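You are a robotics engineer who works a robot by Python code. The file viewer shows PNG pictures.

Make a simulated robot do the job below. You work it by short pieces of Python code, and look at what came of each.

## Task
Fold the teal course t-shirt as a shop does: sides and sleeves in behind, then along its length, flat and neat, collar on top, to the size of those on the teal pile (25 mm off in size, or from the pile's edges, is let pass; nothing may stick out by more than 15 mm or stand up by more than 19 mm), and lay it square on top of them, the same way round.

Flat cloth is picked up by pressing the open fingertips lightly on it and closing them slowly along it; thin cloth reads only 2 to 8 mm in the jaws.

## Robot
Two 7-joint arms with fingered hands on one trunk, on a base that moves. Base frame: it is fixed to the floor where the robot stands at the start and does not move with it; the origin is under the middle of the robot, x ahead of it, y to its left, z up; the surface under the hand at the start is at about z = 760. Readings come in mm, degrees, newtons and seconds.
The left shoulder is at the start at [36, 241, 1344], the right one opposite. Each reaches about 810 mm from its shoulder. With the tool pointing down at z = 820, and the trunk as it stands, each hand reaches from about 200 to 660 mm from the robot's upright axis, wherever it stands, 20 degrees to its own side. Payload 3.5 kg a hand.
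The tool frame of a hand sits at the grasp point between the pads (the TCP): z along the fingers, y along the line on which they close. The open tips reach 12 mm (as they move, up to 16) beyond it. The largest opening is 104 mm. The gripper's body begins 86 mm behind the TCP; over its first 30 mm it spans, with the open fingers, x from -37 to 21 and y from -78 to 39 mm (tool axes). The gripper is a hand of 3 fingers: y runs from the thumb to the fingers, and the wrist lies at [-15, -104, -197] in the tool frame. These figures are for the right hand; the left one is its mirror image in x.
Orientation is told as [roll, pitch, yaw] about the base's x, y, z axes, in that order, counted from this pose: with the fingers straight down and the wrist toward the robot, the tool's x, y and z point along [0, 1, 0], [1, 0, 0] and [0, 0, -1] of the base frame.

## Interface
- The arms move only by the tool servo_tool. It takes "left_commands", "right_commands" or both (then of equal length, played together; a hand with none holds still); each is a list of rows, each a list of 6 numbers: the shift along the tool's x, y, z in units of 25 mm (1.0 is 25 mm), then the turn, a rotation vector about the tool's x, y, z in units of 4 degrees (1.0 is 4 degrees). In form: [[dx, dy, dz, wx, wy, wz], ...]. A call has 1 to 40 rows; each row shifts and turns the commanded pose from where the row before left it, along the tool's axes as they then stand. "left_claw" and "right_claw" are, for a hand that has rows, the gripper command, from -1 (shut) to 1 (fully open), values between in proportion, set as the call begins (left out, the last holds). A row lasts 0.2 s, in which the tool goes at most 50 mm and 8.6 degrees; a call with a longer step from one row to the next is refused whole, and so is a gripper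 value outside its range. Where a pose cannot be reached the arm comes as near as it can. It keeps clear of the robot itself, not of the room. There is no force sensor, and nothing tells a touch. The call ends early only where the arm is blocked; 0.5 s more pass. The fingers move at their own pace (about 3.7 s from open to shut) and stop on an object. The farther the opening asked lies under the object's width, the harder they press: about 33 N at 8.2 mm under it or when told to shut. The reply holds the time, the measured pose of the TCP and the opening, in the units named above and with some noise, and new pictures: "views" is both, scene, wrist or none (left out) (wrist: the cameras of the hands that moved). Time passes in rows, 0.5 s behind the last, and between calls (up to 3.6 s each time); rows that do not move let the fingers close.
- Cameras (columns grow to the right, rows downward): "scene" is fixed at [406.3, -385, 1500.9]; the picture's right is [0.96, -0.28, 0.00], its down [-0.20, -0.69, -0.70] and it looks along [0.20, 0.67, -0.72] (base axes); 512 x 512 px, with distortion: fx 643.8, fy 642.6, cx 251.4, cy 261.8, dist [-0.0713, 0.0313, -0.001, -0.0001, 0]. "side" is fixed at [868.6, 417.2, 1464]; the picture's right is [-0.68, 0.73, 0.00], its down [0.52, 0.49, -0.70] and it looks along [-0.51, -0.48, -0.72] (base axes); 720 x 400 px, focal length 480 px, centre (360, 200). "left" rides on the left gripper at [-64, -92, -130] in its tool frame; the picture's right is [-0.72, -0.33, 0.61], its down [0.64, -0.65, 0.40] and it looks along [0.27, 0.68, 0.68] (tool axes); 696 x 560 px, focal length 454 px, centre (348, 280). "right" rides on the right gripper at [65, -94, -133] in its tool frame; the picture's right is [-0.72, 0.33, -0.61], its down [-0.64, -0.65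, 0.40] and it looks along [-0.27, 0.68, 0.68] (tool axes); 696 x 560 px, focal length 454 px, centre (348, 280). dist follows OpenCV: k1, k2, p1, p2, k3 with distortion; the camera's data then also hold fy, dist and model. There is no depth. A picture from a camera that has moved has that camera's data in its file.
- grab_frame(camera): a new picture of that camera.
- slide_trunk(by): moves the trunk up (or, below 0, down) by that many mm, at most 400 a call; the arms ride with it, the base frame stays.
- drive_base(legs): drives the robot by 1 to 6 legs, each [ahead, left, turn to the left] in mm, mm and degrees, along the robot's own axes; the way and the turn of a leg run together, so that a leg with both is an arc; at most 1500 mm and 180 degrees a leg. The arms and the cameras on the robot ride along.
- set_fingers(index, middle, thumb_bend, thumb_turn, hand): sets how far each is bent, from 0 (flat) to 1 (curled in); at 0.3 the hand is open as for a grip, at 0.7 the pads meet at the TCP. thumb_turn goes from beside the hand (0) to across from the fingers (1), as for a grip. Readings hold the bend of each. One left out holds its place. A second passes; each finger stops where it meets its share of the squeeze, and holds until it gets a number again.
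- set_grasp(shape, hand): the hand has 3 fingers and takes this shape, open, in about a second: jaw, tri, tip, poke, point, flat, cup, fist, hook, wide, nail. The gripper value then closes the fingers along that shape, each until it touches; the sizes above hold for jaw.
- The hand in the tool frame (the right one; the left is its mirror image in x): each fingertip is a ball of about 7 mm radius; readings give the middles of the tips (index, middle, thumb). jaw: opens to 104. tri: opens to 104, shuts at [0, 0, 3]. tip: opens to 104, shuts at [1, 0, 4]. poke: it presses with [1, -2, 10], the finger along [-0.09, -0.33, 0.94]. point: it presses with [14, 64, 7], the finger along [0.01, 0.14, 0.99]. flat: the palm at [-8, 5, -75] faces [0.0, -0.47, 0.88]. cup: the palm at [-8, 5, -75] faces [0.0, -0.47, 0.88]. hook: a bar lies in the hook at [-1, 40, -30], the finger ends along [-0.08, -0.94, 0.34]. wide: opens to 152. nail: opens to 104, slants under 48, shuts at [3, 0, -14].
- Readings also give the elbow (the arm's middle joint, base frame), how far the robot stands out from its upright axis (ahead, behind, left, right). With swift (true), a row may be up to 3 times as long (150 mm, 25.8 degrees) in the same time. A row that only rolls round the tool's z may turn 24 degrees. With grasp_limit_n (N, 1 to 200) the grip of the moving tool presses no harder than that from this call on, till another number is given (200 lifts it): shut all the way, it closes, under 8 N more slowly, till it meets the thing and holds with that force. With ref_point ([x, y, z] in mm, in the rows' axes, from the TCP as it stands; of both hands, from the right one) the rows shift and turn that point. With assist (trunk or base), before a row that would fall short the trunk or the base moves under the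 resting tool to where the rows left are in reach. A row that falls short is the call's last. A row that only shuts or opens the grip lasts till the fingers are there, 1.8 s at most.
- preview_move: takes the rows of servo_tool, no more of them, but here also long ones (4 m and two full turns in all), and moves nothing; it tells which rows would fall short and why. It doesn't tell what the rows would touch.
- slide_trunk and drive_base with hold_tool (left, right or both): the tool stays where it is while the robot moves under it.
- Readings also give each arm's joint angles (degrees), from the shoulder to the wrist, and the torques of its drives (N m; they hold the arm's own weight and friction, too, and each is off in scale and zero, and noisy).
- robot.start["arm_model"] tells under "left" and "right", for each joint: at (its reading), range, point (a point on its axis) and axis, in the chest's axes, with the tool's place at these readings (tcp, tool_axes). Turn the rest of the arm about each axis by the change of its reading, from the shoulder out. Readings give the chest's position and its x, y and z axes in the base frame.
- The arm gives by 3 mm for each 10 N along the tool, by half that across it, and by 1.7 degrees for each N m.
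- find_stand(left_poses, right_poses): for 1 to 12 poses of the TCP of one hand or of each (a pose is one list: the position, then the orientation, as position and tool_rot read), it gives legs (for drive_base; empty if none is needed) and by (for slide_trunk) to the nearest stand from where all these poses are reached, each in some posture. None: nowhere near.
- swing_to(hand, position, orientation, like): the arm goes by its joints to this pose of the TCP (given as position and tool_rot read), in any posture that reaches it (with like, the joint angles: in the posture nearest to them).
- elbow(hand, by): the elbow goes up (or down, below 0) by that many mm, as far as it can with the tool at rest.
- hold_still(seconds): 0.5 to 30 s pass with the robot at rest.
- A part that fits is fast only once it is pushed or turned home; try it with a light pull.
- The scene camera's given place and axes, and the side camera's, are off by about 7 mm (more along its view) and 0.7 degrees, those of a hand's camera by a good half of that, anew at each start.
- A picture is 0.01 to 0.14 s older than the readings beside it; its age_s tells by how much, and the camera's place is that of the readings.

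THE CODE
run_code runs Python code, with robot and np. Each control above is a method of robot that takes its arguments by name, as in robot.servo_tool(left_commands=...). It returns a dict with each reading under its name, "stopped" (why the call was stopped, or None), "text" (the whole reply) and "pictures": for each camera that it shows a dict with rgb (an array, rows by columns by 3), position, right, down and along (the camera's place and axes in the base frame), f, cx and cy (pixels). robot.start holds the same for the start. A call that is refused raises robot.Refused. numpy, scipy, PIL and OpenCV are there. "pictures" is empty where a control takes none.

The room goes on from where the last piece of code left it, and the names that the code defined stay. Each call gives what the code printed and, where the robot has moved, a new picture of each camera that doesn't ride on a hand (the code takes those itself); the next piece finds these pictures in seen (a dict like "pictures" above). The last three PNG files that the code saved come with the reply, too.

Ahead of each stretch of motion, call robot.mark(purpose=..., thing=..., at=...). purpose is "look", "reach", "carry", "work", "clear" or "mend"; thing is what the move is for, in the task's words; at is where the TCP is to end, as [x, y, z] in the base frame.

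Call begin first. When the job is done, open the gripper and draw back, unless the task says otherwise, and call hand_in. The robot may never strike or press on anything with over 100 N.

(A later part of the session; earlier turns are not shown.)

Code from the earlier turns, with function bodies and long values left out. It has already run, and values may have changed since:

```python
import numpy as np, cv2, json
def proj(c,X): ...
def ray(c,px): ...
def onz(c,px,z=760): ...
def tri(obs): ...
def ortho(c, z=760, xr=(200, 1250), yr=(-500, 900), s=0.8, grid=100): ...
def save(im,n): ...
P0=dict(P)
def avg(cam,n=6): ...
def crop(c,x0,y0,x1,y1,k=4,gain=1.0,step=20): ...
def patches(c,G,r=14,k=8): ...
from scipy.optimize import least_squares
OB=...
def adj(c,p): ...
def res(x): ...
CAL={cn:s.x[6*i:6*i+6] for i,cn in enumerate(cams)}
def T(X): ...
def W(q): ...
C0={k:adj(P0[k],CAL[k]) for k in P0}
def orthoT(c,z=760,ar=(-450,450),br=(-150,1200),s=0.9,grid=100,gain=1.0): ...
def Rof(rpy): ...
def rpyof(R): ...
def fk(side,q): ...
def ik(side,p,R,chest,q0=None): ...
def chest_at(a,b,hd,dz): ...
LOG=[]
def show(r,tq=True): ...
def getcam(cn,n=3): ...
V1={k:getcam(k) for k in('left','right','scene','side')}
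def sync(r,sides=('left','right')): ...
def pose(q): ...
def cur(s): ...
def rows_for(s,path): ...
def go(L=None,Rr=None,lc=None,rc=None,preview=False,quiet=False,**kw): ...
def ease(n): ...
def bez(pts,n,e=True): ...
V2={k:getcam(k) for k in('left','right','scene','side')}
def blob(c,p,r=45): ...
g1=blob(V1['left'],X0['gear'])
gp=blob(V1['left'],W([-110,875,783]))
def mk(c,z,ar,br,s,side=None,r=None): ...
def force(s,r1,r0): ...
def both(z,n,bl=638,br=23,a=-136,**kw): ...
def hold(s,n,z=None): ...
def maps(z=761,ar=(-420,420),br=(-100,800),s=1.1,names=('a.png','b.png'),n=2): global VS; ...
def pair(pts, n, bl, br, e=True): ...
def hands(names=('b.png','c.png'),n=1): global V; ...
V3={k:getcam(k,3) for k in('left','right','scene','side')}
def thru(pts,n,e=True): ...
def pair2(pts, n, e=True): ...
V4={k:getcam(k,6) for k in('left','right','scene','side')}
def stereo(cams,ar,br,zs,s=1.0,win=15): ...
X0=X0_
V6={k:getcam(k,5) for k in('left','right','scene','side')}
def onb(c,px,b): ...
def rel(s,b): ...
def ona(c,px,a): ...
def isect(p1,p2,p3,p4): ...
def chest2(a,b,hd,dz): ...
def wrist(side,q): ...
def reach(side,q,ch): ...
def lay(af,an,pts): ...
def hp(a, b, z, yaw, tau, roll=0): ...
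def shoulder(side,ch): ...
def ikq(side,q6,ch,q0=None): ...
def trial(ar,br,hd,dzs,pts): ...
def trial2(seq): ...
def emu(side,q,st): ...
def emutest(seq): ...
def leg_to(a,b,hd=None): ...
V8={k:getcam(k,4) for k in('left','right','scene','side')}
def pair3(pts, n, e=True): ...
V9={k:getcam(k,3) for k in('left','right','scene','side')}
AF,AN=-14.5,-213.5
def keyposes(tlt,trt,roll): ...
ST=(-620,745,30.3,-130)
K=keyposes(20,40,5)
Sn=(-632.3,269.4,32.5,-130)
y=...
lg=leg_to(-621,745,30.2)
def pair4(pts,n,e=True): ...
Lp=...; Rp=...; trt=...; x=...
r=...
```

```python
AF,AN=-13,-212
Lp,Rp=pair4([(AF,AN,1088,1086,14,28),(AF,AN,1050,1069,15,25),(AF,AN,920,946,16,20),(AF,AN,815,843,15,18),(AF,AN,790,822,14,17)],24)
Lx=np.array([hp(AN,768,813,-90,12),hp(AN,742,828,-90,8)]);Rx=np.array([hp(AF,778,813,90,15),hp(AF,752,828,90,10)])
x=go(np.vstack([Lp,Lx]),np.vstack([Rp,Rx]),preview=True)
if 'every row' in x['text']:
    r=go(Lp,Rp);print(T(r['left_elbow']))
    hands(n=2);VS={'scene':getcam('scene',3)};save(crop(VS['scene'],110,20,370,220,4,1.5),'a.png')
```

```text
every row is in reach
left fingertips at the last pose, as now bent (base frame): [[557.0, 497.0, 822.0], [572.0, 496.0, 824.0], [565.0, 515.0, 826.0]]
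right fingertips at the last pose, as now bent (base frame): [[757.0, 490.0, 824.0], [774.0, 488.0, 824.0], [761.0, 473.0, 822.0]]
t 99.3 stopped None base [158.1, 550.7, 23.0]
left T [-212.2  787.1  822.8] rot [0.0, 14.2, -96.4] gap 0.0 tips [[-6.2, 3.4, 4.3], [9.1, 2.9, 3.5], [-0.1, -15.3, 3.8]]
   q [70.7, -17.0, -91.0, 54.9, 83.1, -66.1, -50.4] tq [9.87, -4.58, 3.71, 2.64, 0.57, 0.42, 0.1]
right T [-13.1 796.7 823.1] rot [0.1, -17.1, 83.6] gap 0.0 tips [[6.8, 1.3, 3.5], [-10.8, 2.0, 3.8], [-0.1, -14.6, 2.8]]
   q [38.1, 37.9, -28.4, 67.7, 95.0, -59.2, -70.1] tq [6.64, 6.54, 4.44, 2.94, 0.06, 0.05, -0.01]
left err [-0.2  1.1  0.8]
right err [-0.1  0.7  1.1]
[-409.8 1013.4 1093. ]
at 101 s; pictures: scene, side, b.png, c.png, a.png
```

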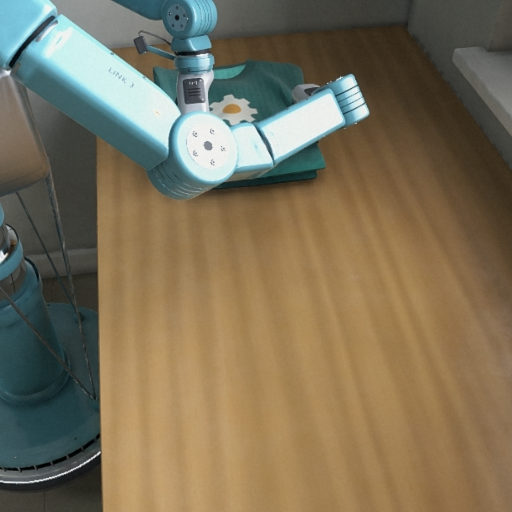

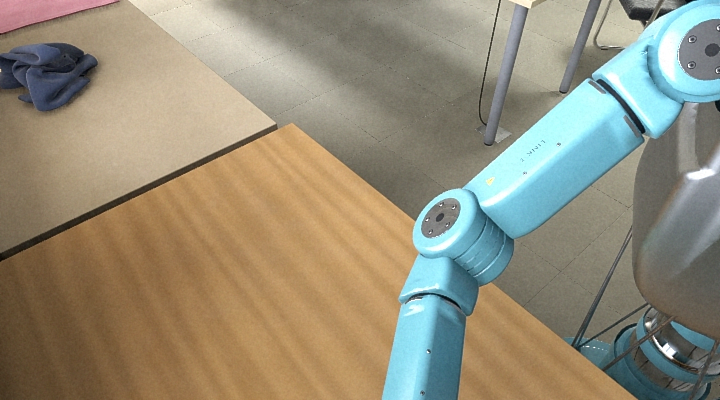

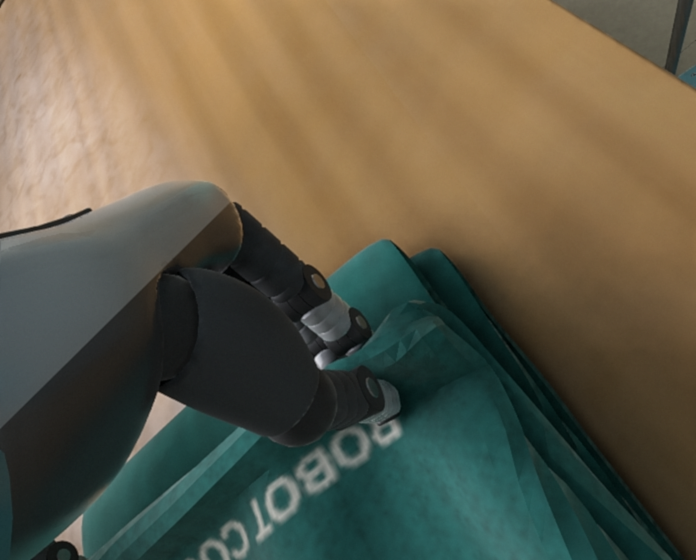

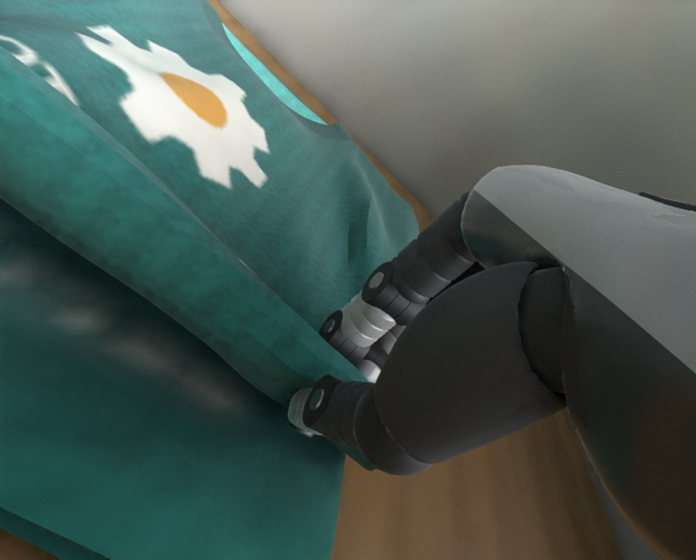

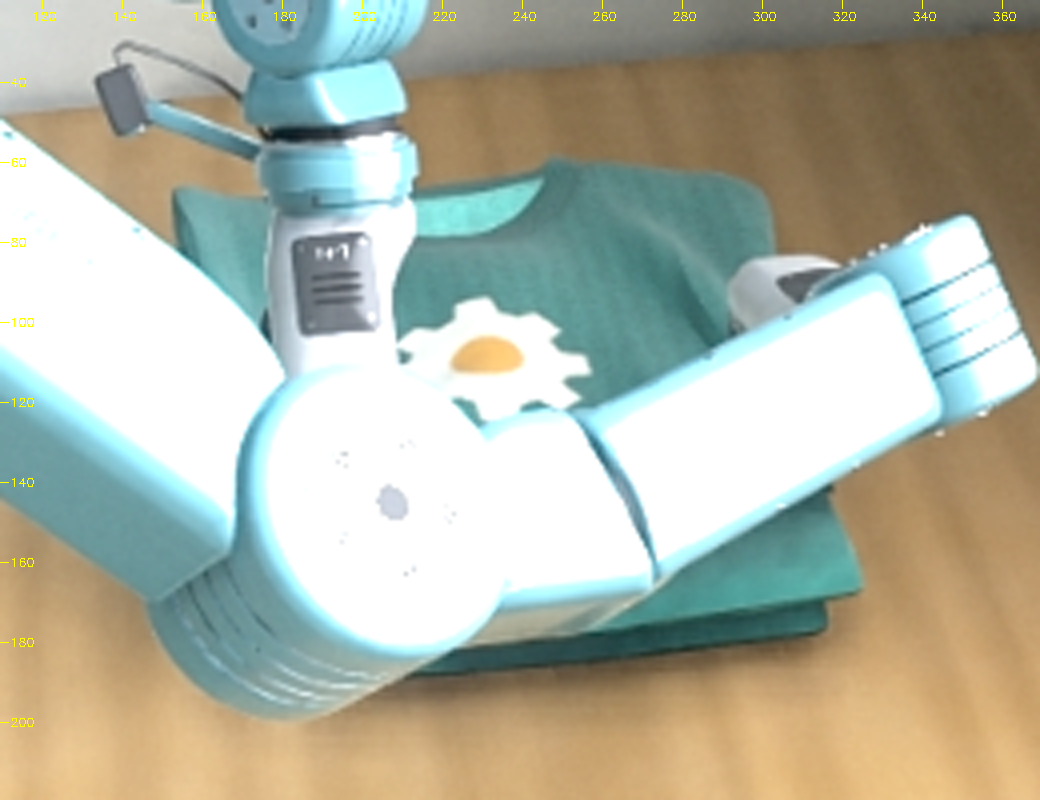

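```python
V10={k:getcam(k,3) for k in('left','right','scene')}
S=V10['scene']
for n,ob in [('gear',[('scene',(231.5,108.5)),('right',(195,100))]),('far tip',[('scene',(248,59)),('right',(338,124))]),('far shoulder',[('scene',(298,66)),('right',(415,215))]),('far neck',[('scene',(245,63.5)),('right',(327,123))])]:
    X,e=tri([(V10[k],p) for k,p in ob]);print(n,T(X),e)
for z in(790,800,810,820): print(z,[T(onz(S,p,z))[:2].round() for p in[(153,66),(248,59),(290,62.5),(302,75),(231.5,108.5)]])
save(orthoT(S,805,(-300,100),(680,1160),2.2,50,1.4),'a.png')
save(orthoT(V10['left'],790,(-320,50),(680,960),3,50,1.6),'b.png')
save(orthoT(V10['right'],790,(-200,100),(680,1160),2.2,50,1.6),'c.png')
```

```text
gear [-122.3  875.6  833.9] [array([-0.4,  1.1]), array([ 4.6, -1.7])]
far tip [ -59.1 1082.1  818.9] [array([-2.2,  1.3]), array([5.8, 1.9])]
far shoulder [  41.7 1048.4  815.6] [array([-2.5, -0.5]), array([3.3, 5. ])]
far neck [ -67.3 1068.8  816.2] [array([-2. ,  1.3]), array([5.6, 1.5])]
790 [array([-254., 1145.]), array([ -44., 1139.]), array([  44., 1108.]), array([  58., 1051.]), array([-111.,  947.])]
800 [array([-255., 1127.]), array([ -48., 1121.]), array([  40., 1091.]), array([  53., 1034.]), array([-114.,  932.])]
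810 [array([-255., 1109.]), array([ -51., 1103.]), array([  35., 1073.]), array([  49., 1017.]), array([-116.,  916.])]
820 [array([-255., 1090.]), array([ -54., 1085.]), array([  31., 1055.]), array([  44., 1000.]), array([-118.,  901.])]
at 101 s; pictures: a.png, b.png, c.png
```

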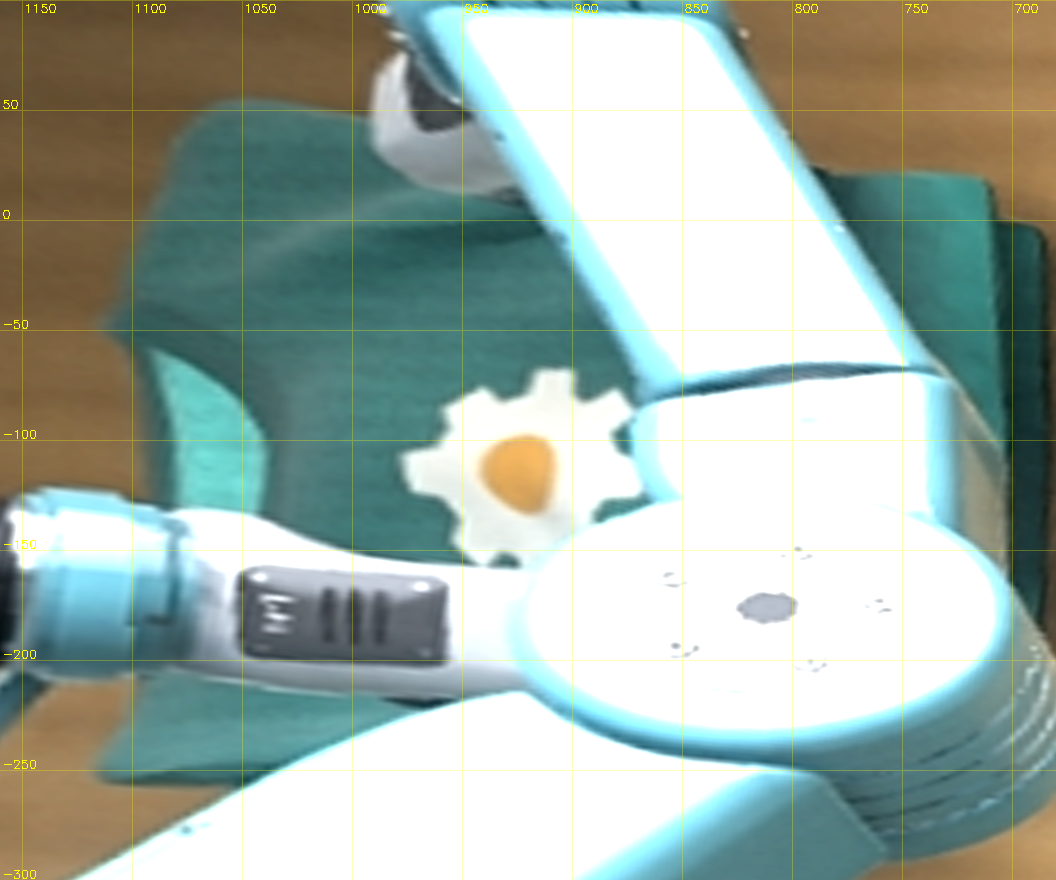

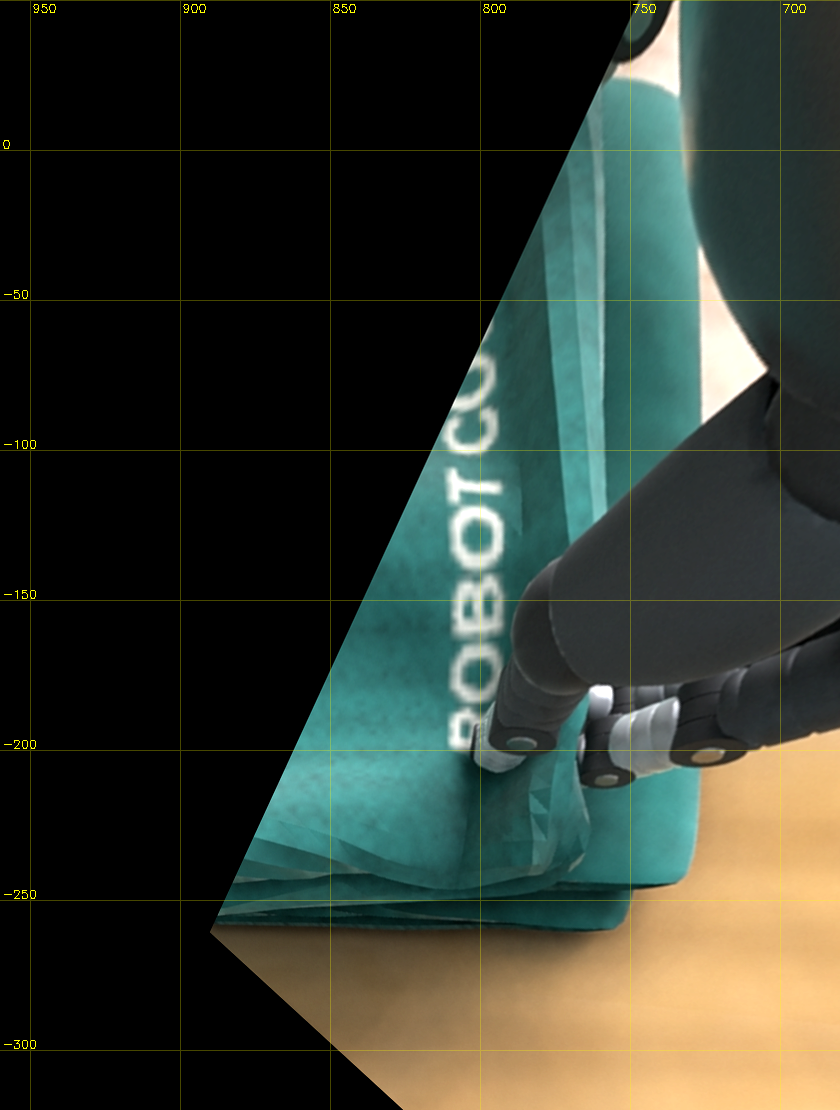

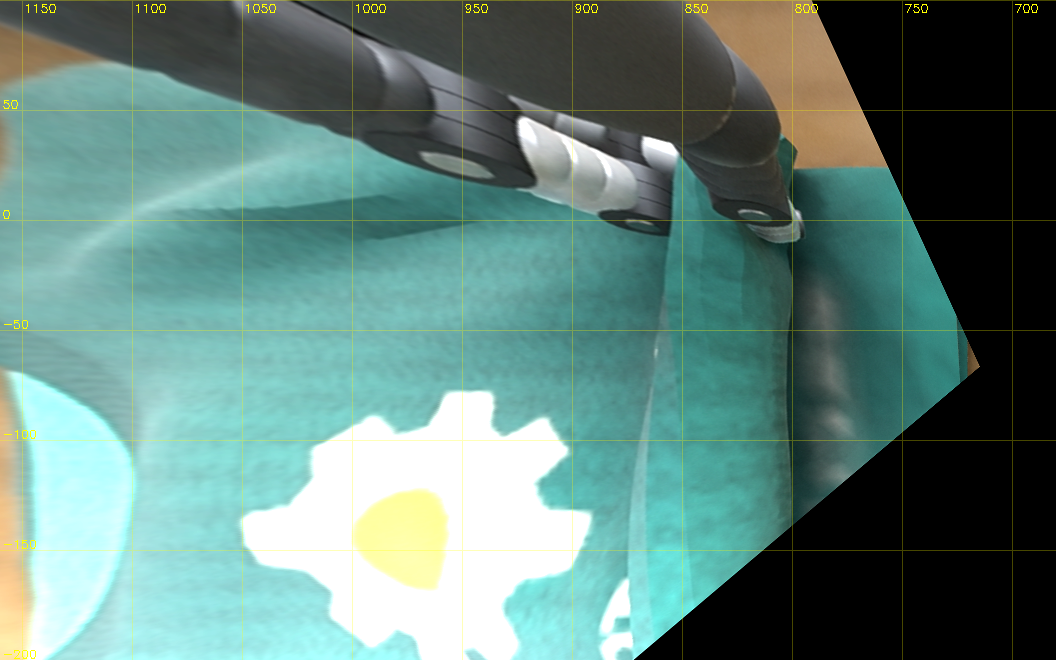

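```python
Lp,Rp=pair4([(AF-1,AN-1,768,813,13,19)],4)
def rel3(s,q,a,yaw,db,t0):
    p1=bez([q,hp(a,752+db,817,yaw,t0)],7,False)
    p2=thru([p1[-1],hp(a,728+db,832,yaw,t0-3),hp(a,722+db,885,yaw,t0-8)],6);return np.vstack([p1,p2])
Lx=rel3('left',Lp[-1],AN-1,-90,-2,12);Rx=rel3('right',Rp[-1],AF-1,90,3,18)
x=go(np.vstack([Lp,Lx]),np.vstack([Rp,Rx]),preview=True)
if 'every row' in x['text']:
    r=go(Lp,Rp)
    robot.mark(purpose='clear',thing='folded teal course t-shirt on the pile',at=list(W([AF,725,885])))
    r=go(Lx,Rx,46,46)
    hands(n=2);VS={'scene':getcam('scene',3)};save(crop(VS['scene'],110,20,370,220,4,1.5),'a.png')
```

```text
left hand would fall short: row 13 (row 13: joint 2 at its end (1 is at the shoulder); short by 6.0 mm and 1.0 degrees; another posture of the arm reaches the last pose; with assist the robot looks for a place from which the rows are in reach)
left fingertips at the last pose, as now bent (base frame): [[553.0, 475.0, 881.0], [568.0, 474.0, 882.0], [562.0, 493.0, 882.0]]
right fingertips at the last pose, as now bent (base frame): [[753.0, 462.0, 881.0], [769.0, 460.0, 881.0], [757.0, 446.0, 880.0]]
at 101 s; pictures: scene, side
```

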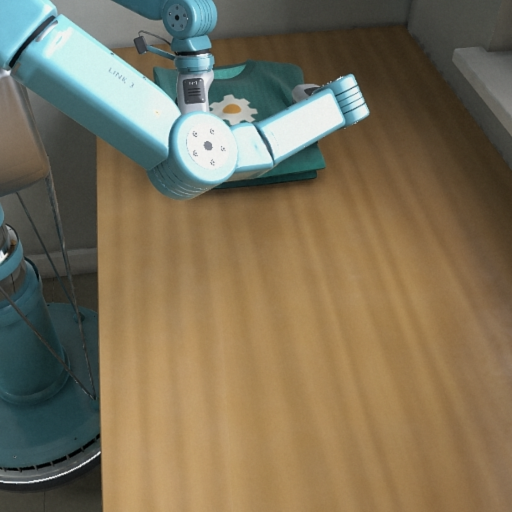

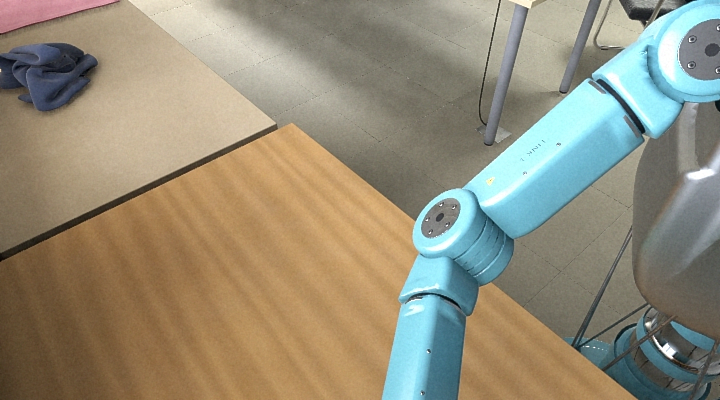

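```python
p1=bez([Lp[-1],hp(AN-1,750,817,-90,9)],7,False)
Lx=np.vstack([p1,thru([p1[-1],hp(AN-1,729,832,-90,2),hp(AN-1,724,885,-90,-3)],6)])
x=go(np.vstack([Lp,Lx]),np.vstack([Rp,Rx]),preview=True)
if 'every row' in x['text']:
    r=go(Lp,Rp)
    robot.mark(purpose='clear',thing='folded teal course t-shirt on the pile',at=list(W([AF,725,885])))
    r=go(Lx,Rx,46,46)
    hands(n=2);VS={'scene':getcam('scene',3)};save(crop(VS['scene'],110,20,370,220,4,1.5),'a.png')
```

```text
every row is in reach
left fingertips at the last pose, as now bent (base frame): [[554.0, 478.0, 881.0], [569.0, 477.0, 882.0], [562.0, 496.0, 880.0]]
right fingertips at the last pose, as now bent (base frame): [[753.0, 462.0, 881.0], [769.0, 460.0, 881.0], [757.0, 446.0, 880.0]]
t 102.4 stopped None base [158.1, 550.7, 23.0]
left T [-212.9  767.3  817.7] rot [0.0, 13.7, -96.4] gap 0.0 tips [[-6.2, 3.4, 4.3], [8.8, 2.5, 4.1], [0.1, -15.9, 4.3]]
   q [69.3, -20.6, -91.0, 50.6, 82.6, -65.3, -51.2] tq [4.7, -6.21, 2.07, 3.12, 1.31, 1.02, 0.09]
right T [-13.9 777.3 818.8] rot [-0.1, -19.4, 83.7] gap 0.0 tips [[6.4, 1.2, 4.3], [-10.6, 1.0, 4.1], [-0.1, -14.6, 2.8]]
   q [35.0, 39.1, -25.2, 66.6, 99.2, -60.1, -75.6] tq [3.49, 8.16, 2.32, -0.55, -1.98, -0.4, -0.1]
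left err [0.1 3.3 4.7]
right err [0.1 3.3 5.8]
t 105.5 stopped None base [158.1, 550.6, 23.0]
left T [-213.2  724.8  885.1] rot [-0.1, -2.7, -96.3] gap 45.9 tips [[-5.6, 30.0, 4.6], [11.5, 30.2, 3.1], [-0.2, -31.0, 2.9]]
   q [71.1, -15.6, -84.1, 61.0, 92.5, -61.6, -51.9] tq [11.08, -4.47, 4.81, 2.31, 0.53, 0.3, 0.01]
right T [-13.9 724.9 884.8] rot [0.0, -10.2, 83.4] gap 47.7 tips [[6.4, 30.2, 3.5], [-11.2, 31.2, 4.0], [0.0, -30.8, 3.6]]
   q [36.4, 51.2, -25.6, 81.9, 94.6, -66.1, -58.4] tq [7.61, 6.5, 5.98, 3.66, 0.77, 0.2, 0.15]
left err [-0.2  0.8  0.1]
right err [ 0.1 -0.1 -0.2]
at 106 s; pictures: scene, side, b.png, c.png, a.png
```

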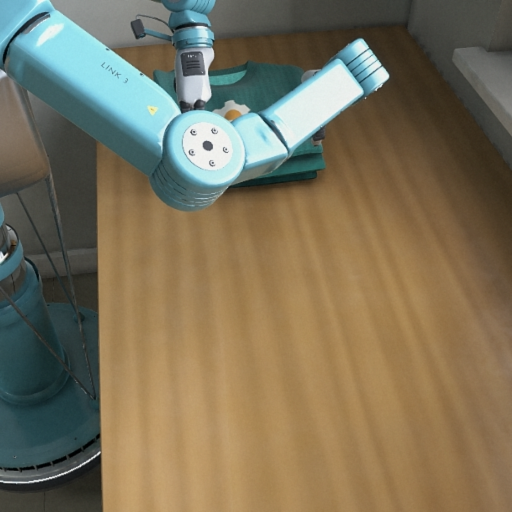

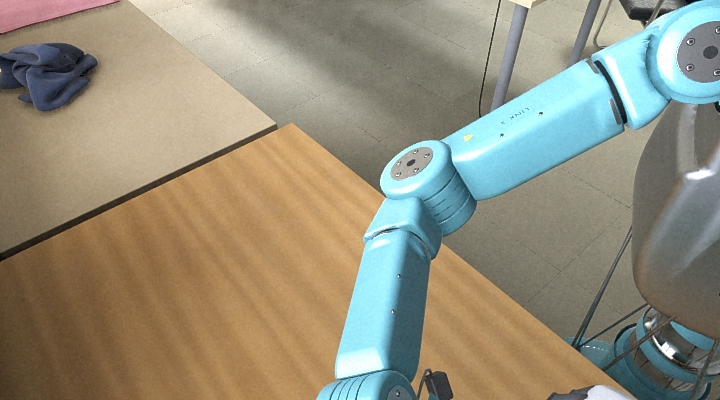

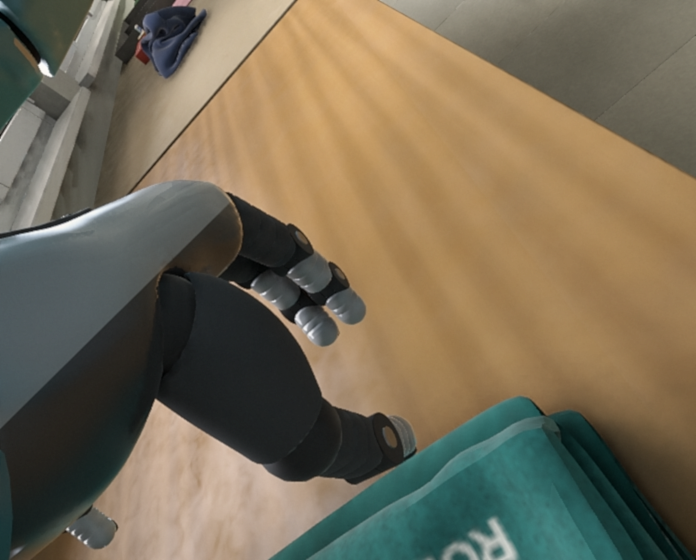

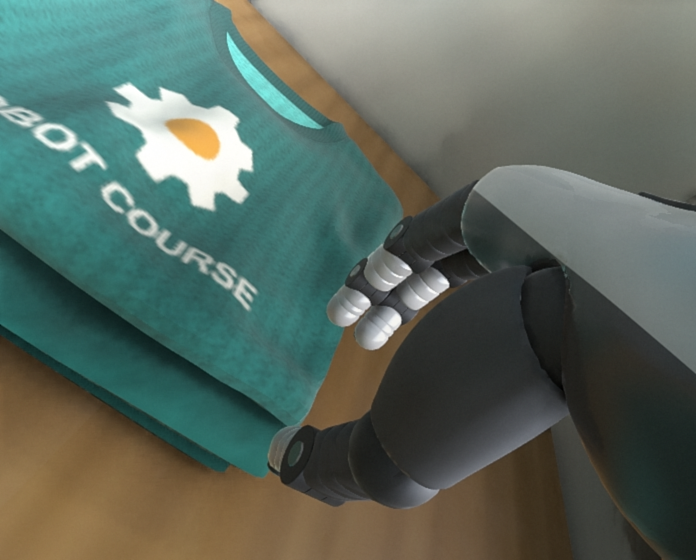

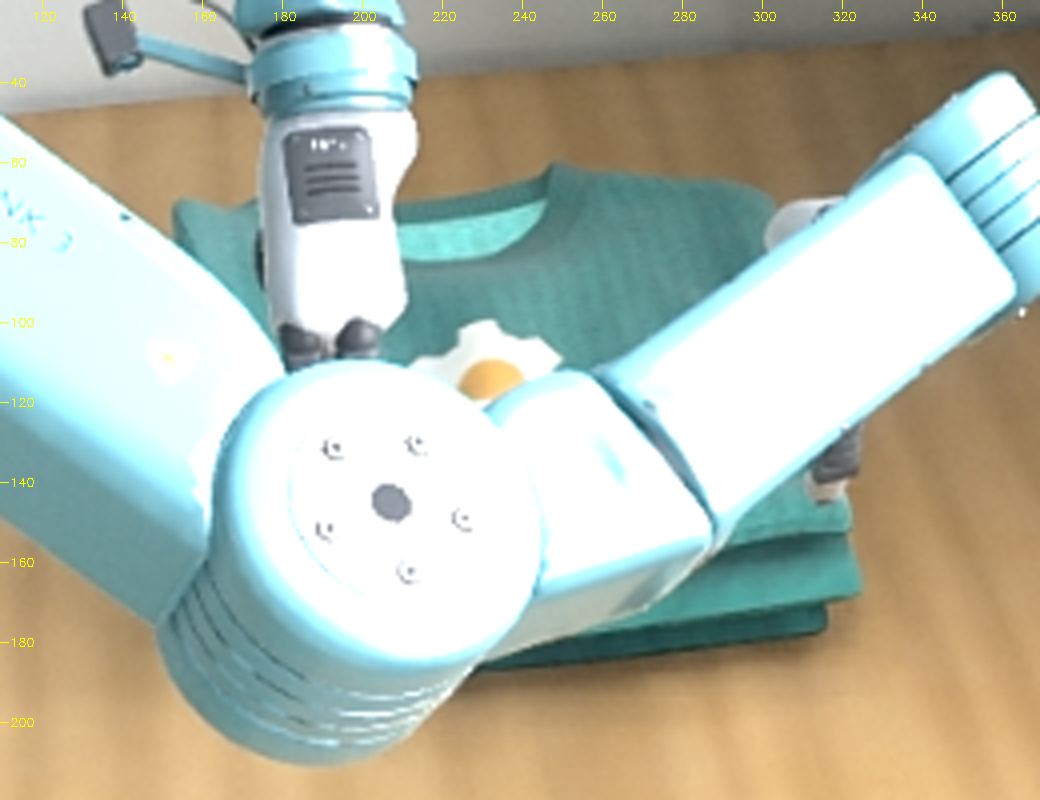

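```python
V11={k:getcam(k,6) for k in('left','right','scene')}
def gearpx(c,guess,r=60):
    im=c['rgb'].astype(int)
    m=((im[...,0]-im[...,2]>70)&(im[...,0]>150)).astype(np.uint8)
    n,lab,st,ce=cv2.connectedComponentsWithStats(m);u=proj(c,np.array([guess]))[0]
    d=[np.linalg.norm(ce[i]-u) if 40<st[i,4]<6000 else 1e9 for i in range(n)];i=int(np.argmin(d));return tuple(ce[i])
OBS=[]  # (point, cam name, cam, px, sigma)
for cn in OB:
    for n,u in OB[cn].items(): OBS.append((n,cn,C0[cn],u,0.8))
OBS.append(('gear','left',V1['left'],g1[0],0.8))
OBS+= [('shN','left',V1['left'],(453.5,490),1.5),('slvFtip','left',V1['left'],(331,106),1.5),('slvFlow','left',V1['left'],(415,62),1.5),('hemF','right',V2['right'],(472,97),1.5)]
for k in('left','scene','side'): OBS.append(('g4',k,V4[k],gearpx(V4[k],W([-160,470,770])),1.2))
for k in('right','scene','side'): OBS.append(('g8',k,V8[k],gearpx(V8[k],W([-160,470,771])),1.2))
OBS+=[('pg','scene',C0['scene'],(238.5,132.5),.8),('pg','left',V1['left'],gp[0],1)]
OBS+=[('pf','scene',C0['scene'],(324.5,167),1),('pf','left',V6['left'],(275,222),2),('pf','left',V3['left'],(427.5,481),2),('pf','right',V8['right'],(513,115),2)]
OBS+=[('pl','scene',C0['scene'],(316,177),1),('pl','left',V6['left'],(291,234),2),('pl','left',V3['left'],(448,500),2),('pl','right',V8['right'],(489,118),2)]
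OBS+=[('tc','side',C0['side'],(292,123),1),('tc','left',V9['left'],(336,19),1.5)]
OBS+=[('pn','scene',C0['scene'],(176.5,182),1.2),('pn','left',V10['left'],(388,239),2.5),('pn','left',V11['left'],(526,396),2.5)]
OBS+=[('pm','scene',C0['scene'],(169,188),1.2),('pm','left',V10['left'],(437,249),2.5),('pm','left',V11['left'],(575,410),2.5),('pm','left',C0['left'],(299,498),2)]
PN=sorted({o[0] for o in OBS})
Xi=np.array([tri([(o[2],o[3]) for o in OBS if o[0]==n])[0] if sum(o[0]==n for o in OBS)>1 else X0[n] for n in PN])
CN=['scene','side','left','right']
def adj2(c,p):
    B=np.array([c[k] for k in('right','down','along')]).T;return adj(c,np.r_[B@p[:3],B@p[3:]])
prior={k:np.r_[np.array([P0[k][j] for j in('right','down','along')])@CAL[k][:3],np.array([P0[k][j] for j in('right','down','along')])@CAL[k][3:]] for k in CN}
def res2(x):
    r=[];X=x[24:].reshape(-1,3)
    for i,k in enumerate(CN):
        p=x[6*i:6*i+6]+prior[k];s=1 if i<2 else .55;r+=list(p[:3]/(5*s))+list(p[3:]/(.45*s))
    for n,k,c,u,sg in OBS:
        i=CN.index(k);r+=list((proj(adj2(c,x[6*i:6*i+6]),X[PN.index(n)][None])[0]-np.array(u))/sg)
    for n in X0: r.append((X[PN.index(n),2]-762.5)/2)
    r.append((X[PN.index('tc'),2]-760)/2)
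    return np.array(r)
s2=least_squares(res2,np.r_[np.zeros(24),Xi.ravel()],loss='soft_l1');print(s2.cost,len(OBS));print(s2.x[:24].reshape(4,6).round(2).tolist())
CAL2={k:s2.x[6*i:6*i+6] for i,k in enumerate(CN)};X2=dict(zip(PN,s2.x[24:].reshape(-1,3)))
for n in PN: print(n,T(X2[n]),[(k,(proj(adj2(c,CAL2[k]),X2[n][None])[0]-np.array(u)).round(1).tolist()) for m,k,c,u,sg in OBS if m==n])
```

```text
10.43946085588273 63
[[-1.87, 1.93, -3.09, 0.02, -0.12, -0.02], [-0.58, -3.18, 2.51, 0.23, 0.11, -0.01], [0.39, -1.42, -6.59, -0.14, 0.18, -0.08], [0.09, 2.46, 0.78, 0.01, -0.03, 0.02]]
E [ 85.  377.2 762.5] [('scene', [0.2, 0.0]), ('left', [0.5, 0.0]), ('right', [-0.1, -0.4])]
R [-95.2 376.6 762.6] [('scene', [-0.1, -0.0]), ('side', [-0.0, 0.1]), ('left', [0.2, 0.1]), ('right', [0.2, -0.2])]
colF [ 71.5 698.9 762.5] [('scene', [0.0, -0.0])]
colN [-82.2 698.3 762.5] [('scene', [0.0, -0.0])]
g4 [-164.2  466.1  771.9] [('left', [-0.2, -0.0]), ('scene', [-0.2, 0.5]), ('side', [-0.0, -0.0])]
g8 [-164.9  463.8  773.9] [('right', [0.1, 0.1]), ('scene', [-0.3, 0.1]), ('side', [0.1, -0.2])]
gear [ -5.8 467.4 762.5] [('scene', [-0.2, -0.1]), ('left', [0.1, 0.2]), ('right', [-0.0, 0.3]), ('left', [-0.4, -0.3])]
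hemF [242.1  -4.1 762.4] [('side', [0.0, 0.0]), ('right', [0.1, -0.0])]
hemN [-253.8   -3.5  762.5] [('side', [-0.0, -0.0])]
inF [ 57.9 665.2 762.5] [('scene', [0.0, -0.0])]
inN [-67.7 663.5 763. ] [('scene', [0.2, 0.1]), ('left', [0.0, 0.2])]
pf [ 20.  732.5 789.1] [('scene', [0.1, -0.5]), ('left', [-0.3, 0.1]), ('left', [0.8, 0.3]), ('right', [-0.2, 0.6])]
pg [-115.8  863.3  788.7] [('scene', [-0.1, 0.2]), ('left', [-0.2, -0.1])]
pitF [243.1 409.8 762.6] [('left', [0.1, 0.2]), ('right', [0.1, -0.0])]
pitN [-256.2  409.4  760.9] [('side', [-0.1, -0.5]), ('left', [-0.2, 0.0])]
pl [  5.4 731.  769.7] [('scene', [0.2, -0.6]), ('left', [-0.6, 0.4]), ('left', [0.9, -0.5]), ('right', [-1.0, 0.0])]
pm [-259.9  744.6  769.5] [('scene', [0.1, -0.2]), ('left', [-0.7, -1.1]), ('left', [2.0, 0.6]), ('left', [0.5, -2.3])]
pn [-246.2  733.   789.6] [('scene', [0.1, 0.1]), ('left', [-0.5, -0.8]), ('left', [0.4, 0.8])]
shF [206.3 636.9 762.5] [('scene', [-0.0, 0.0]), ('left', [-0.0, -0.0])]
shN [-217.8  636.3  762.9] [('scene', [-0.1, 0.3]), ('left', [0.2, -0.3]), ('left', [-0.9, 0.7])]
slvFlow [290.3 390.4 762.8] [('left', [0.2, 0.3]), ('right', [-0.0, 0.2]), ('left', [-1.4, -0.6])]
slvFtip [377.1 522.2 762.6] [('left', [0.1, -0.0]), ('left', [-0.3, 0.2])]
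slvNlow [-301.2  389.9  763.2] [('scene', [0.2, -0.1]), ('side', [0.2, 0.3]), ('left', [0.2, -0.0])]
slvNtip [-386.9  524.5  762.4] [('side', [-0.3, -0.0]), ('left', [-0.1, 0.1])]
tc [-386.5 -124.8  759.8] [('side', [0.3, 0.2]), ('left', [-0.7, -0.3])]
at 106 s; pictures: none, as the robot has not moved
```

```python
_g=getcam
def cam2(cn,n=4): return adj2(_g(cn,n),CAL2[cn])
U={k:adj2(V11[k],CAL2[k]) for k in V11};S0=adj2(C0['scene'],CAL2['scene'])
print('pile outline',[T(onz(S0,p,787))[:2].round() for p in [(158.5,88),(176,182),(325,167),(286,75),(186.5,81.5),(254.5,74.3)]])
save(crop(U['right'],0,0,440,480,3,1.25),'a.png');save(crop(U['left'],400,360,696,560,4,1.6),'b.png')
for n,ob in [('gear',[('scene',(232,114.5)),('right',gearpx(U['right'],W([-120,860,825])))]),('far tip',[('scene',(248,60.5)),('right',(339,122))]),('far neck',[('scene',(246,69)),('right',(323,128))]),('far shoulder',[('scene',(294,65)),('right',(396,196))]),('far fold corner',[('scene',(321.5,151.5)),('right',(296,429))])]:
    X,e=tri([(U[k],p) for k,p in ob]);print(n,T(X),e)
```

```text
pile outline [array([-255., 1056.]), array([-247.,  737.]), array([ 21., 733.]), array([  20., 1062.]), array([-194., 1072.]), array([ -46., 1077.])]
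gear [-125.8  873.2  823.3] [array([0.1, 0.4]), array([ 0.8, -1. ])]
far tip [ -58.9 1086.9  815.1] [array([-0.2,  0.2]), array([0.5, 0. ])]
far neck [ -67.1 1065.7  806.9] [array([-0.3,  0.4]), array([ 0.9, -0.1])]
far shoulder [  33.6 1050.4  816.1] [array([-0.2,  0. ]), array([0.2, 0.2])]
far fold corner [ 16.6 747.5 812. ] [array([ 0.2, -0.1]), array([-0.7, -0.1])]
at 106 s; pictures: a.png, b.png
```

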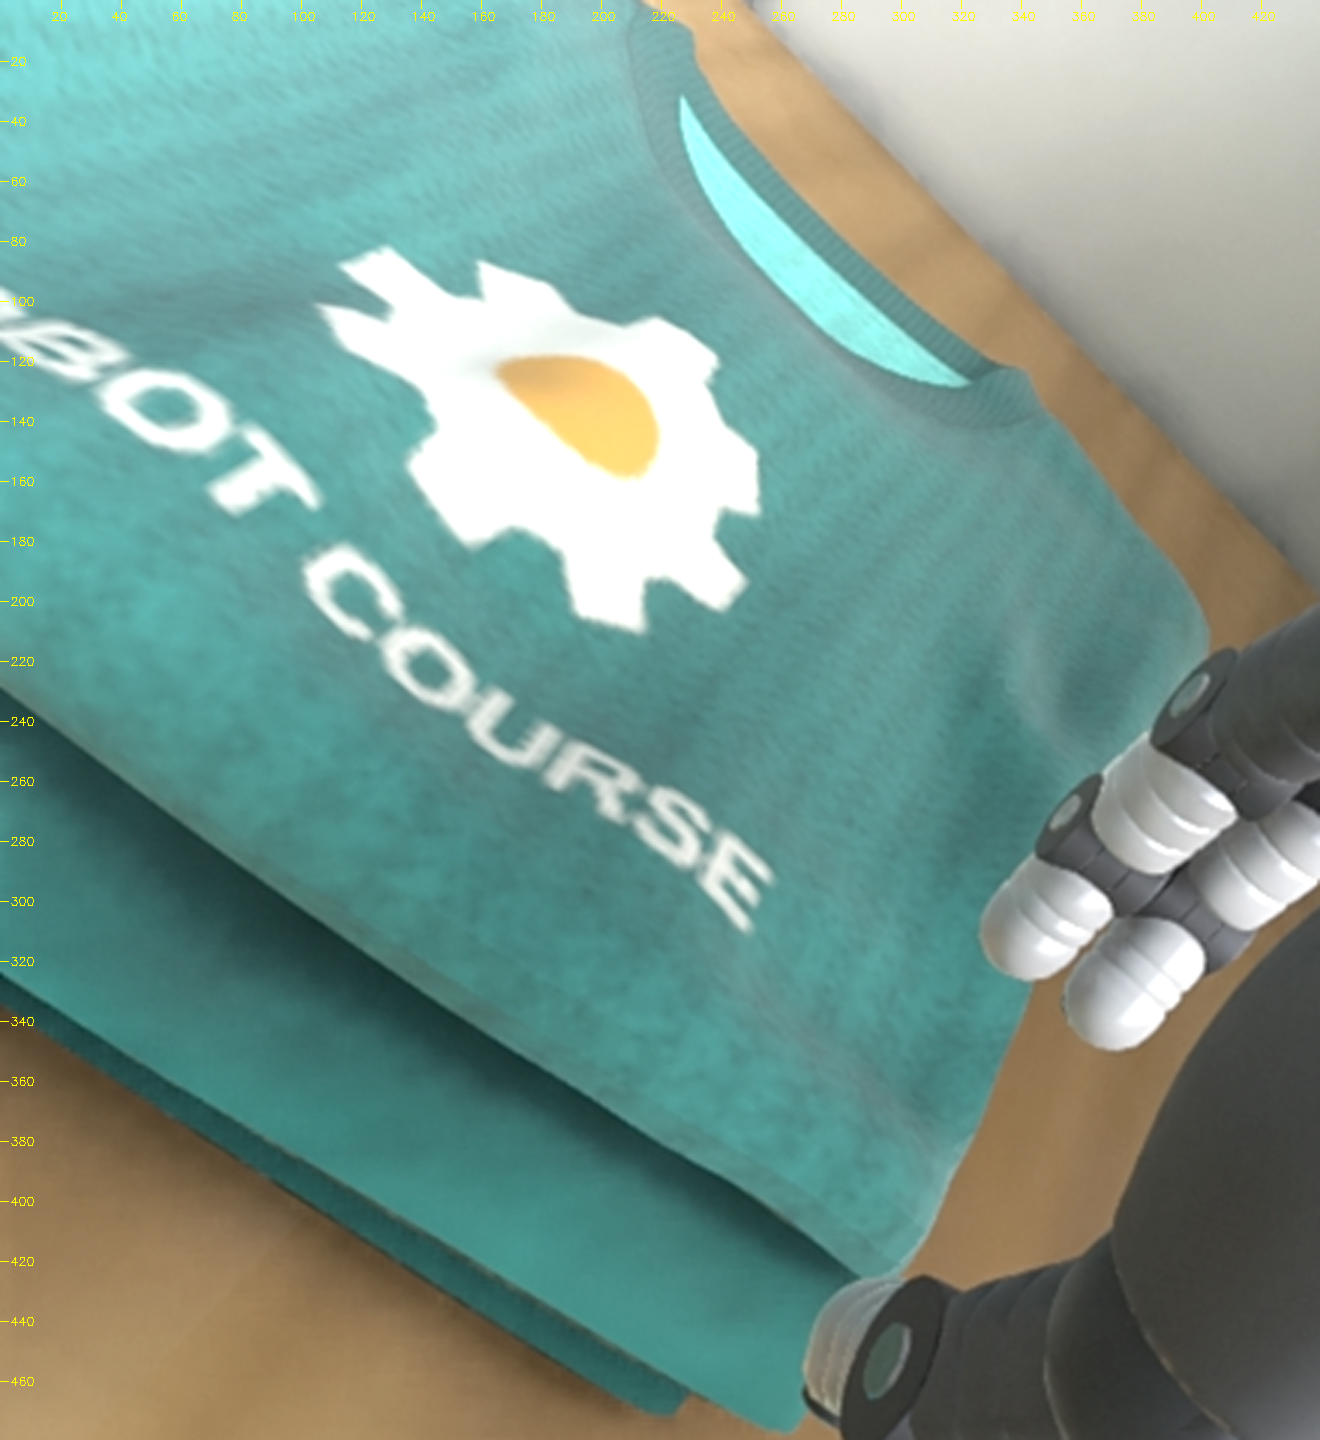

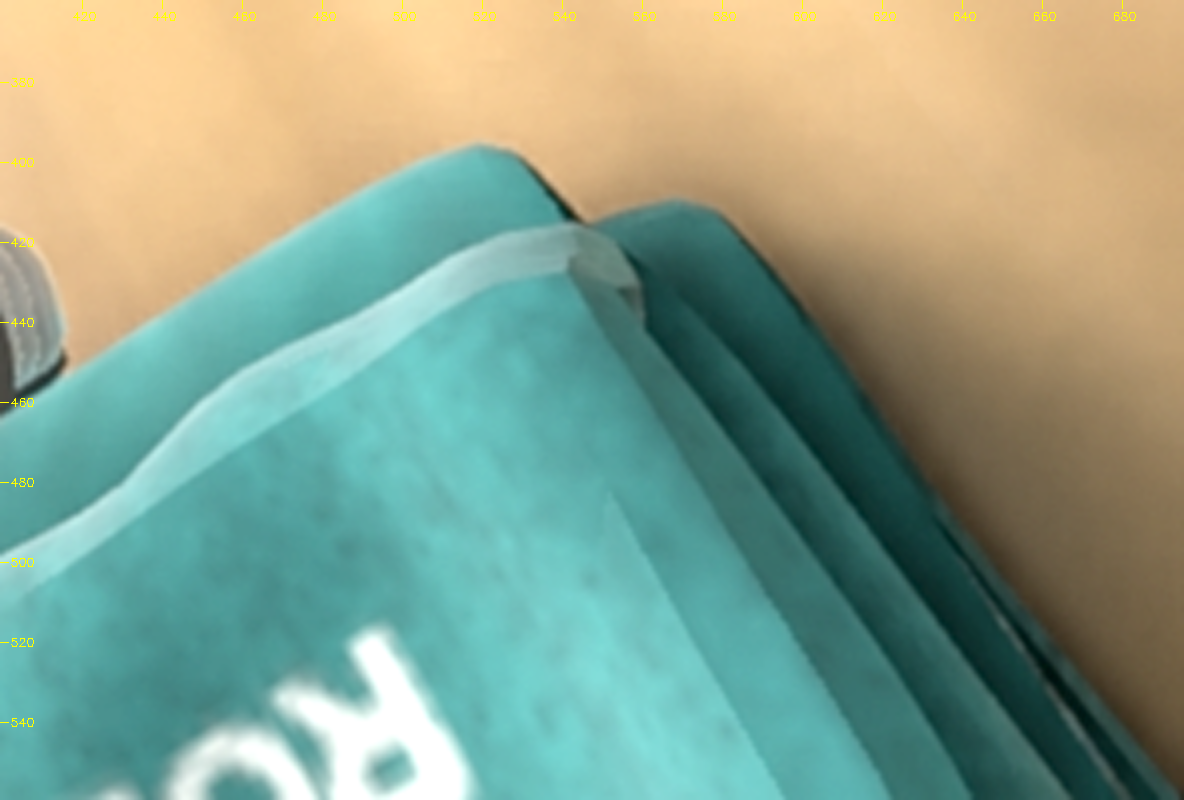

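```python
def outline(im,ar,br,s):
    pts=np.array([[-255,1056],[-247,737],[21,733],[20,1062],[-46,1077],[-194,1072]],float)
    P_=np.stack([(br[1]-pts[:,1])*s,(ar[1]-pts[:,0])*s],1).astype(np.int32);cv2.polylines(im,[P_],True,(255,0,0),1);return im
ar,br,s=(-300,100),(680,1160),1.5
rowsI=[]
for z in(805,815):
    rowsI.append(np.hstack([outline(orthoT(U[k],z,ar,br,s,50,1.4),ar,br,s) for k in('scene','right')]))
save(np.vstack(rowsI),'a.png')
save(outline(orthoT(U['left'],812,(-300,0),(680,900),3,50,1.5),(-300,0),(680,900),3),'b.png')
print(T(U['right']['position']),T(U['left']['position']))
```

```text
[-76.9 611.4 997.5] [-279.8  831.2 1018.7]
at 106 s; pictures: a.png, b.png
```

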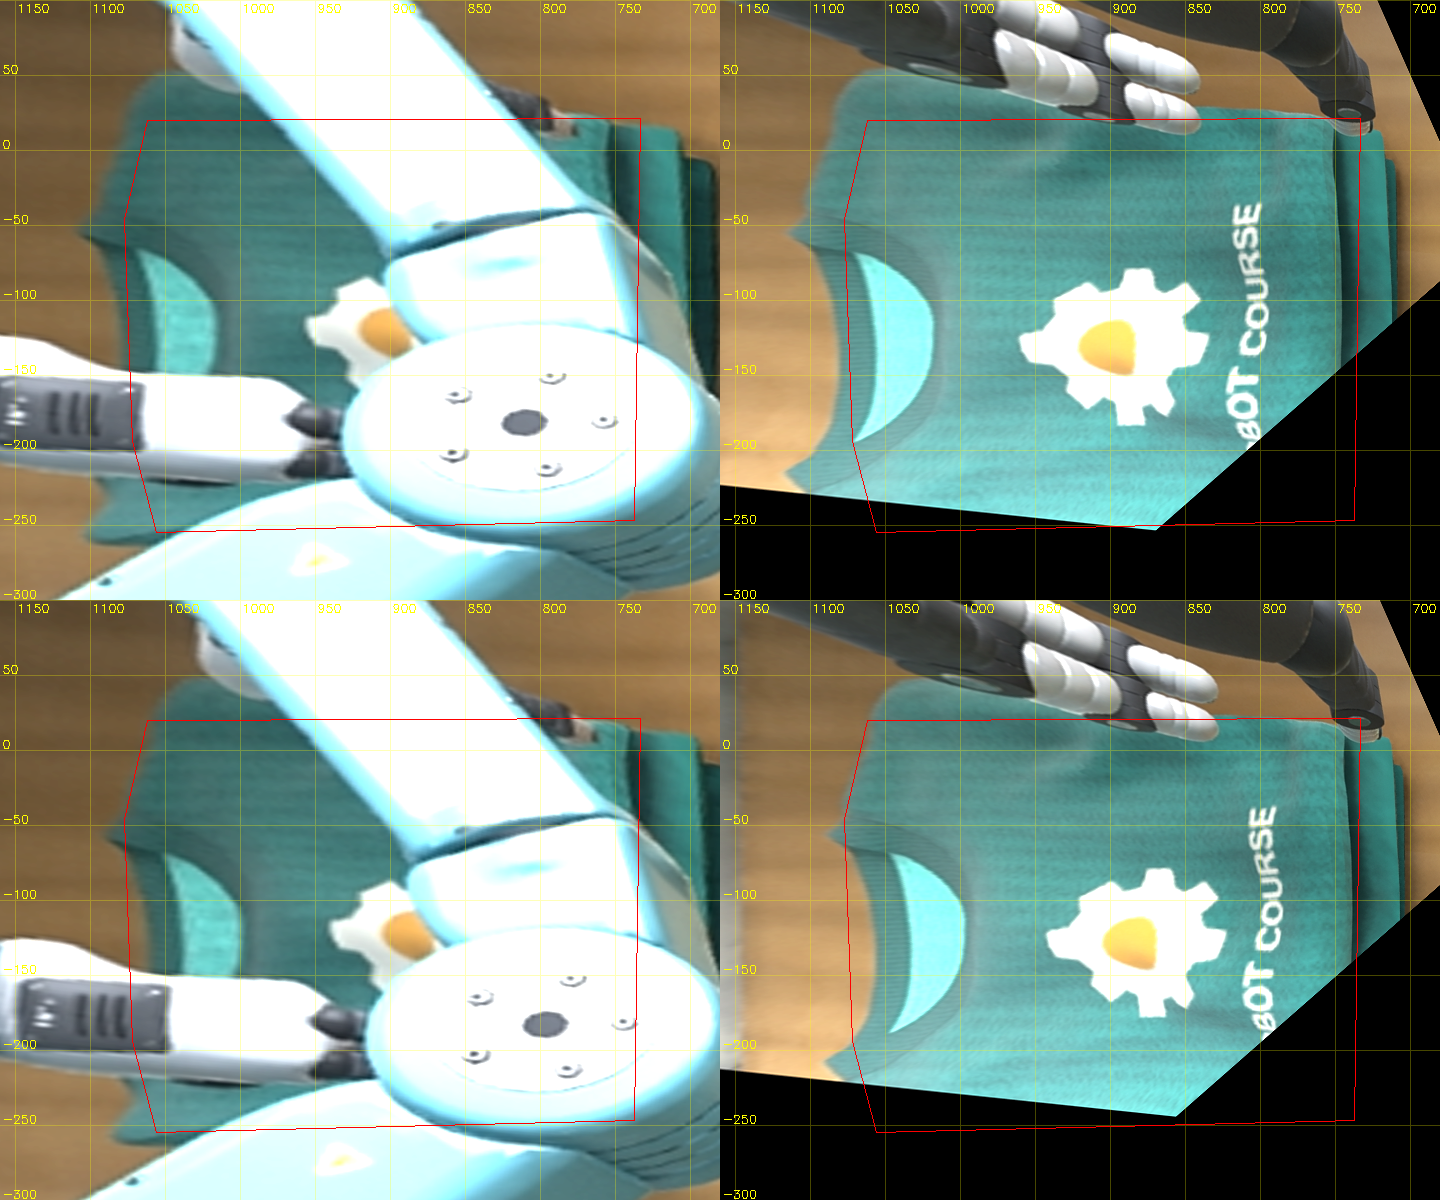

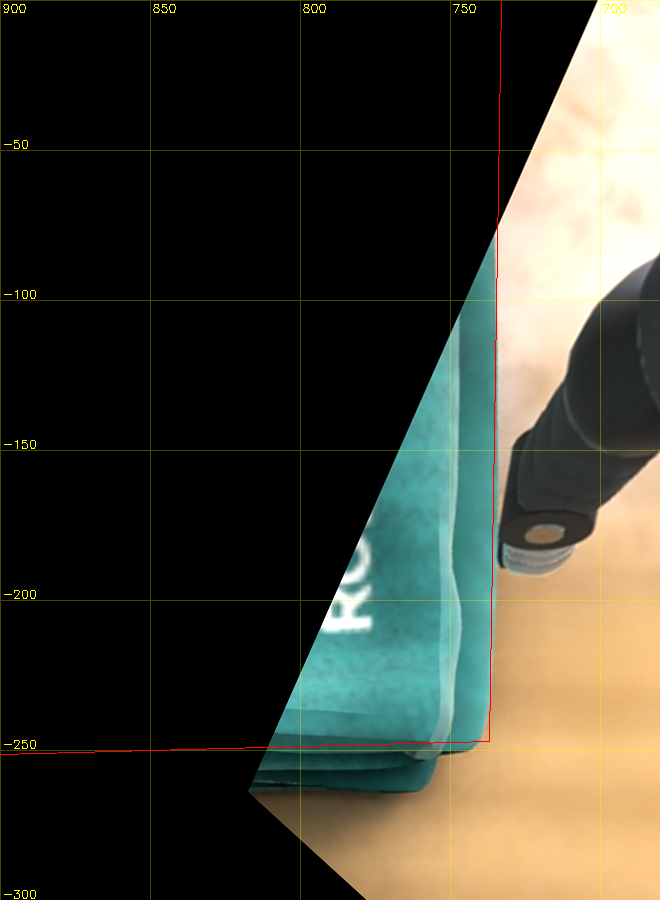

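```python
robot.mark(purpose='mend',thing='far shoulder of the folded t-shirt, overhanging the pile',at=list(W([30,1020,880])))
lg=leg_to(-622,790,0);print(lg)
r=robot.drive_base(legs=[lg]);show(r);sync(r);print(cur('left'),cur('right'),T(r['left_elbow']),T([*r['robot x, y, heading'][:2],0]))
Lp=bez([cur('left'),[-230,780,930,0,0,-70],[-60,1010,930,0,0,-10],[20,1020,900,0,0,0]],24)
Rp=bez([cur('right'),[-150,440,910,0,0,55],[-280,460,910,0,0,45],[-290,520,900,0,0,45]],24)
print(np.abs(np.array(rows_for('left',Lp)[0])).max(0))
x=go(Lp,Rp,preview=True)
ch=(np.array(r['chest position']),np.array(r['chest axes']).T);q=r['left_joint angles']
for p in Lp[3::4]:
    q,e,el=ikq('left',p,ch,q);print(q.round(),round(e),T(el).round())
```

```text
[9.269769604322368, 41.57206879940357, -29.4]
t 107.4 stopped None base [162.8, 594.6, -6.8]
left T [-280.9  567.7  884.8] rot [-0.1, -2.7, -126.2] gap 46.0 tips [[-5.6, 30.0, 4.6], [11.5, 30.2, 3.1], [-0.2, -31.0, 2.9]]
   q [71.1, -15.7, -84.1, 60.9, 92.5, -61.6, -51.9] tq [10.82, -3.83, 4.99, 2.89, 0.58, 0.35, 0.0]
right T [-107.8  469.1  884.7] rot [0.0, -10.2, 53.6] gap 47.7 tips [[6.4, 30.2, 3.5], [-11.2, 31.2, 4.0], [0.0, -30.8, 3.6]]
   q [36.4, 51.2, -25.5, 81.8, 94.6, -66.0, -58.5] tq [7.28, 7.24, 5.56, 3.18, 0.7, 0.17, 0.12]
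[-280.9  567.7  884.8   -0.1   -2.7 -119.8] [-107.8  469.1  884.7    0.   -10.2   60. ] [-302.9  921.8 1096. ] [-620.7  792.2    0. ]
[1.3 1.1 0.2 0.1 0.  1.9]
every row is in reach
left fingertips at the last pose, as now bent (base frame): [[854.0, 740.0, 896.0], [856.0, 757.0, 896.0], [794.0, 753.0, 897.0]]
right fingertips at the last pose, as now bent (base frame): [[481.0, 311.0, 896.0], [492.0, 298.0, 896.0], [437.0, 268.0, 897.0]]
[ 71.   4. -83.  88.  78. -57. -23.] 0 [-284. 1023. 1087.]
[ 68.  24. -77. 107.  62. -60.   5.] 0 [-304. 1130. 1082.]
[ 65.  39. -70. 111.  52. -63.  25.] 0 [-338. 1200. 1091.]
[ 65.  43. -66. 102.  46. -65.  37.] 0 [-349. 1218. 1099.]
[ 66.  40. -65.  88.  43. -65.  42.] 0 [-336. 1204. 1100.]
[ 68.  35. -65.  78.  41. -63.  43.] 0 [-322. 1183. 1099.]
at 107 s; pictures: scene, side
```

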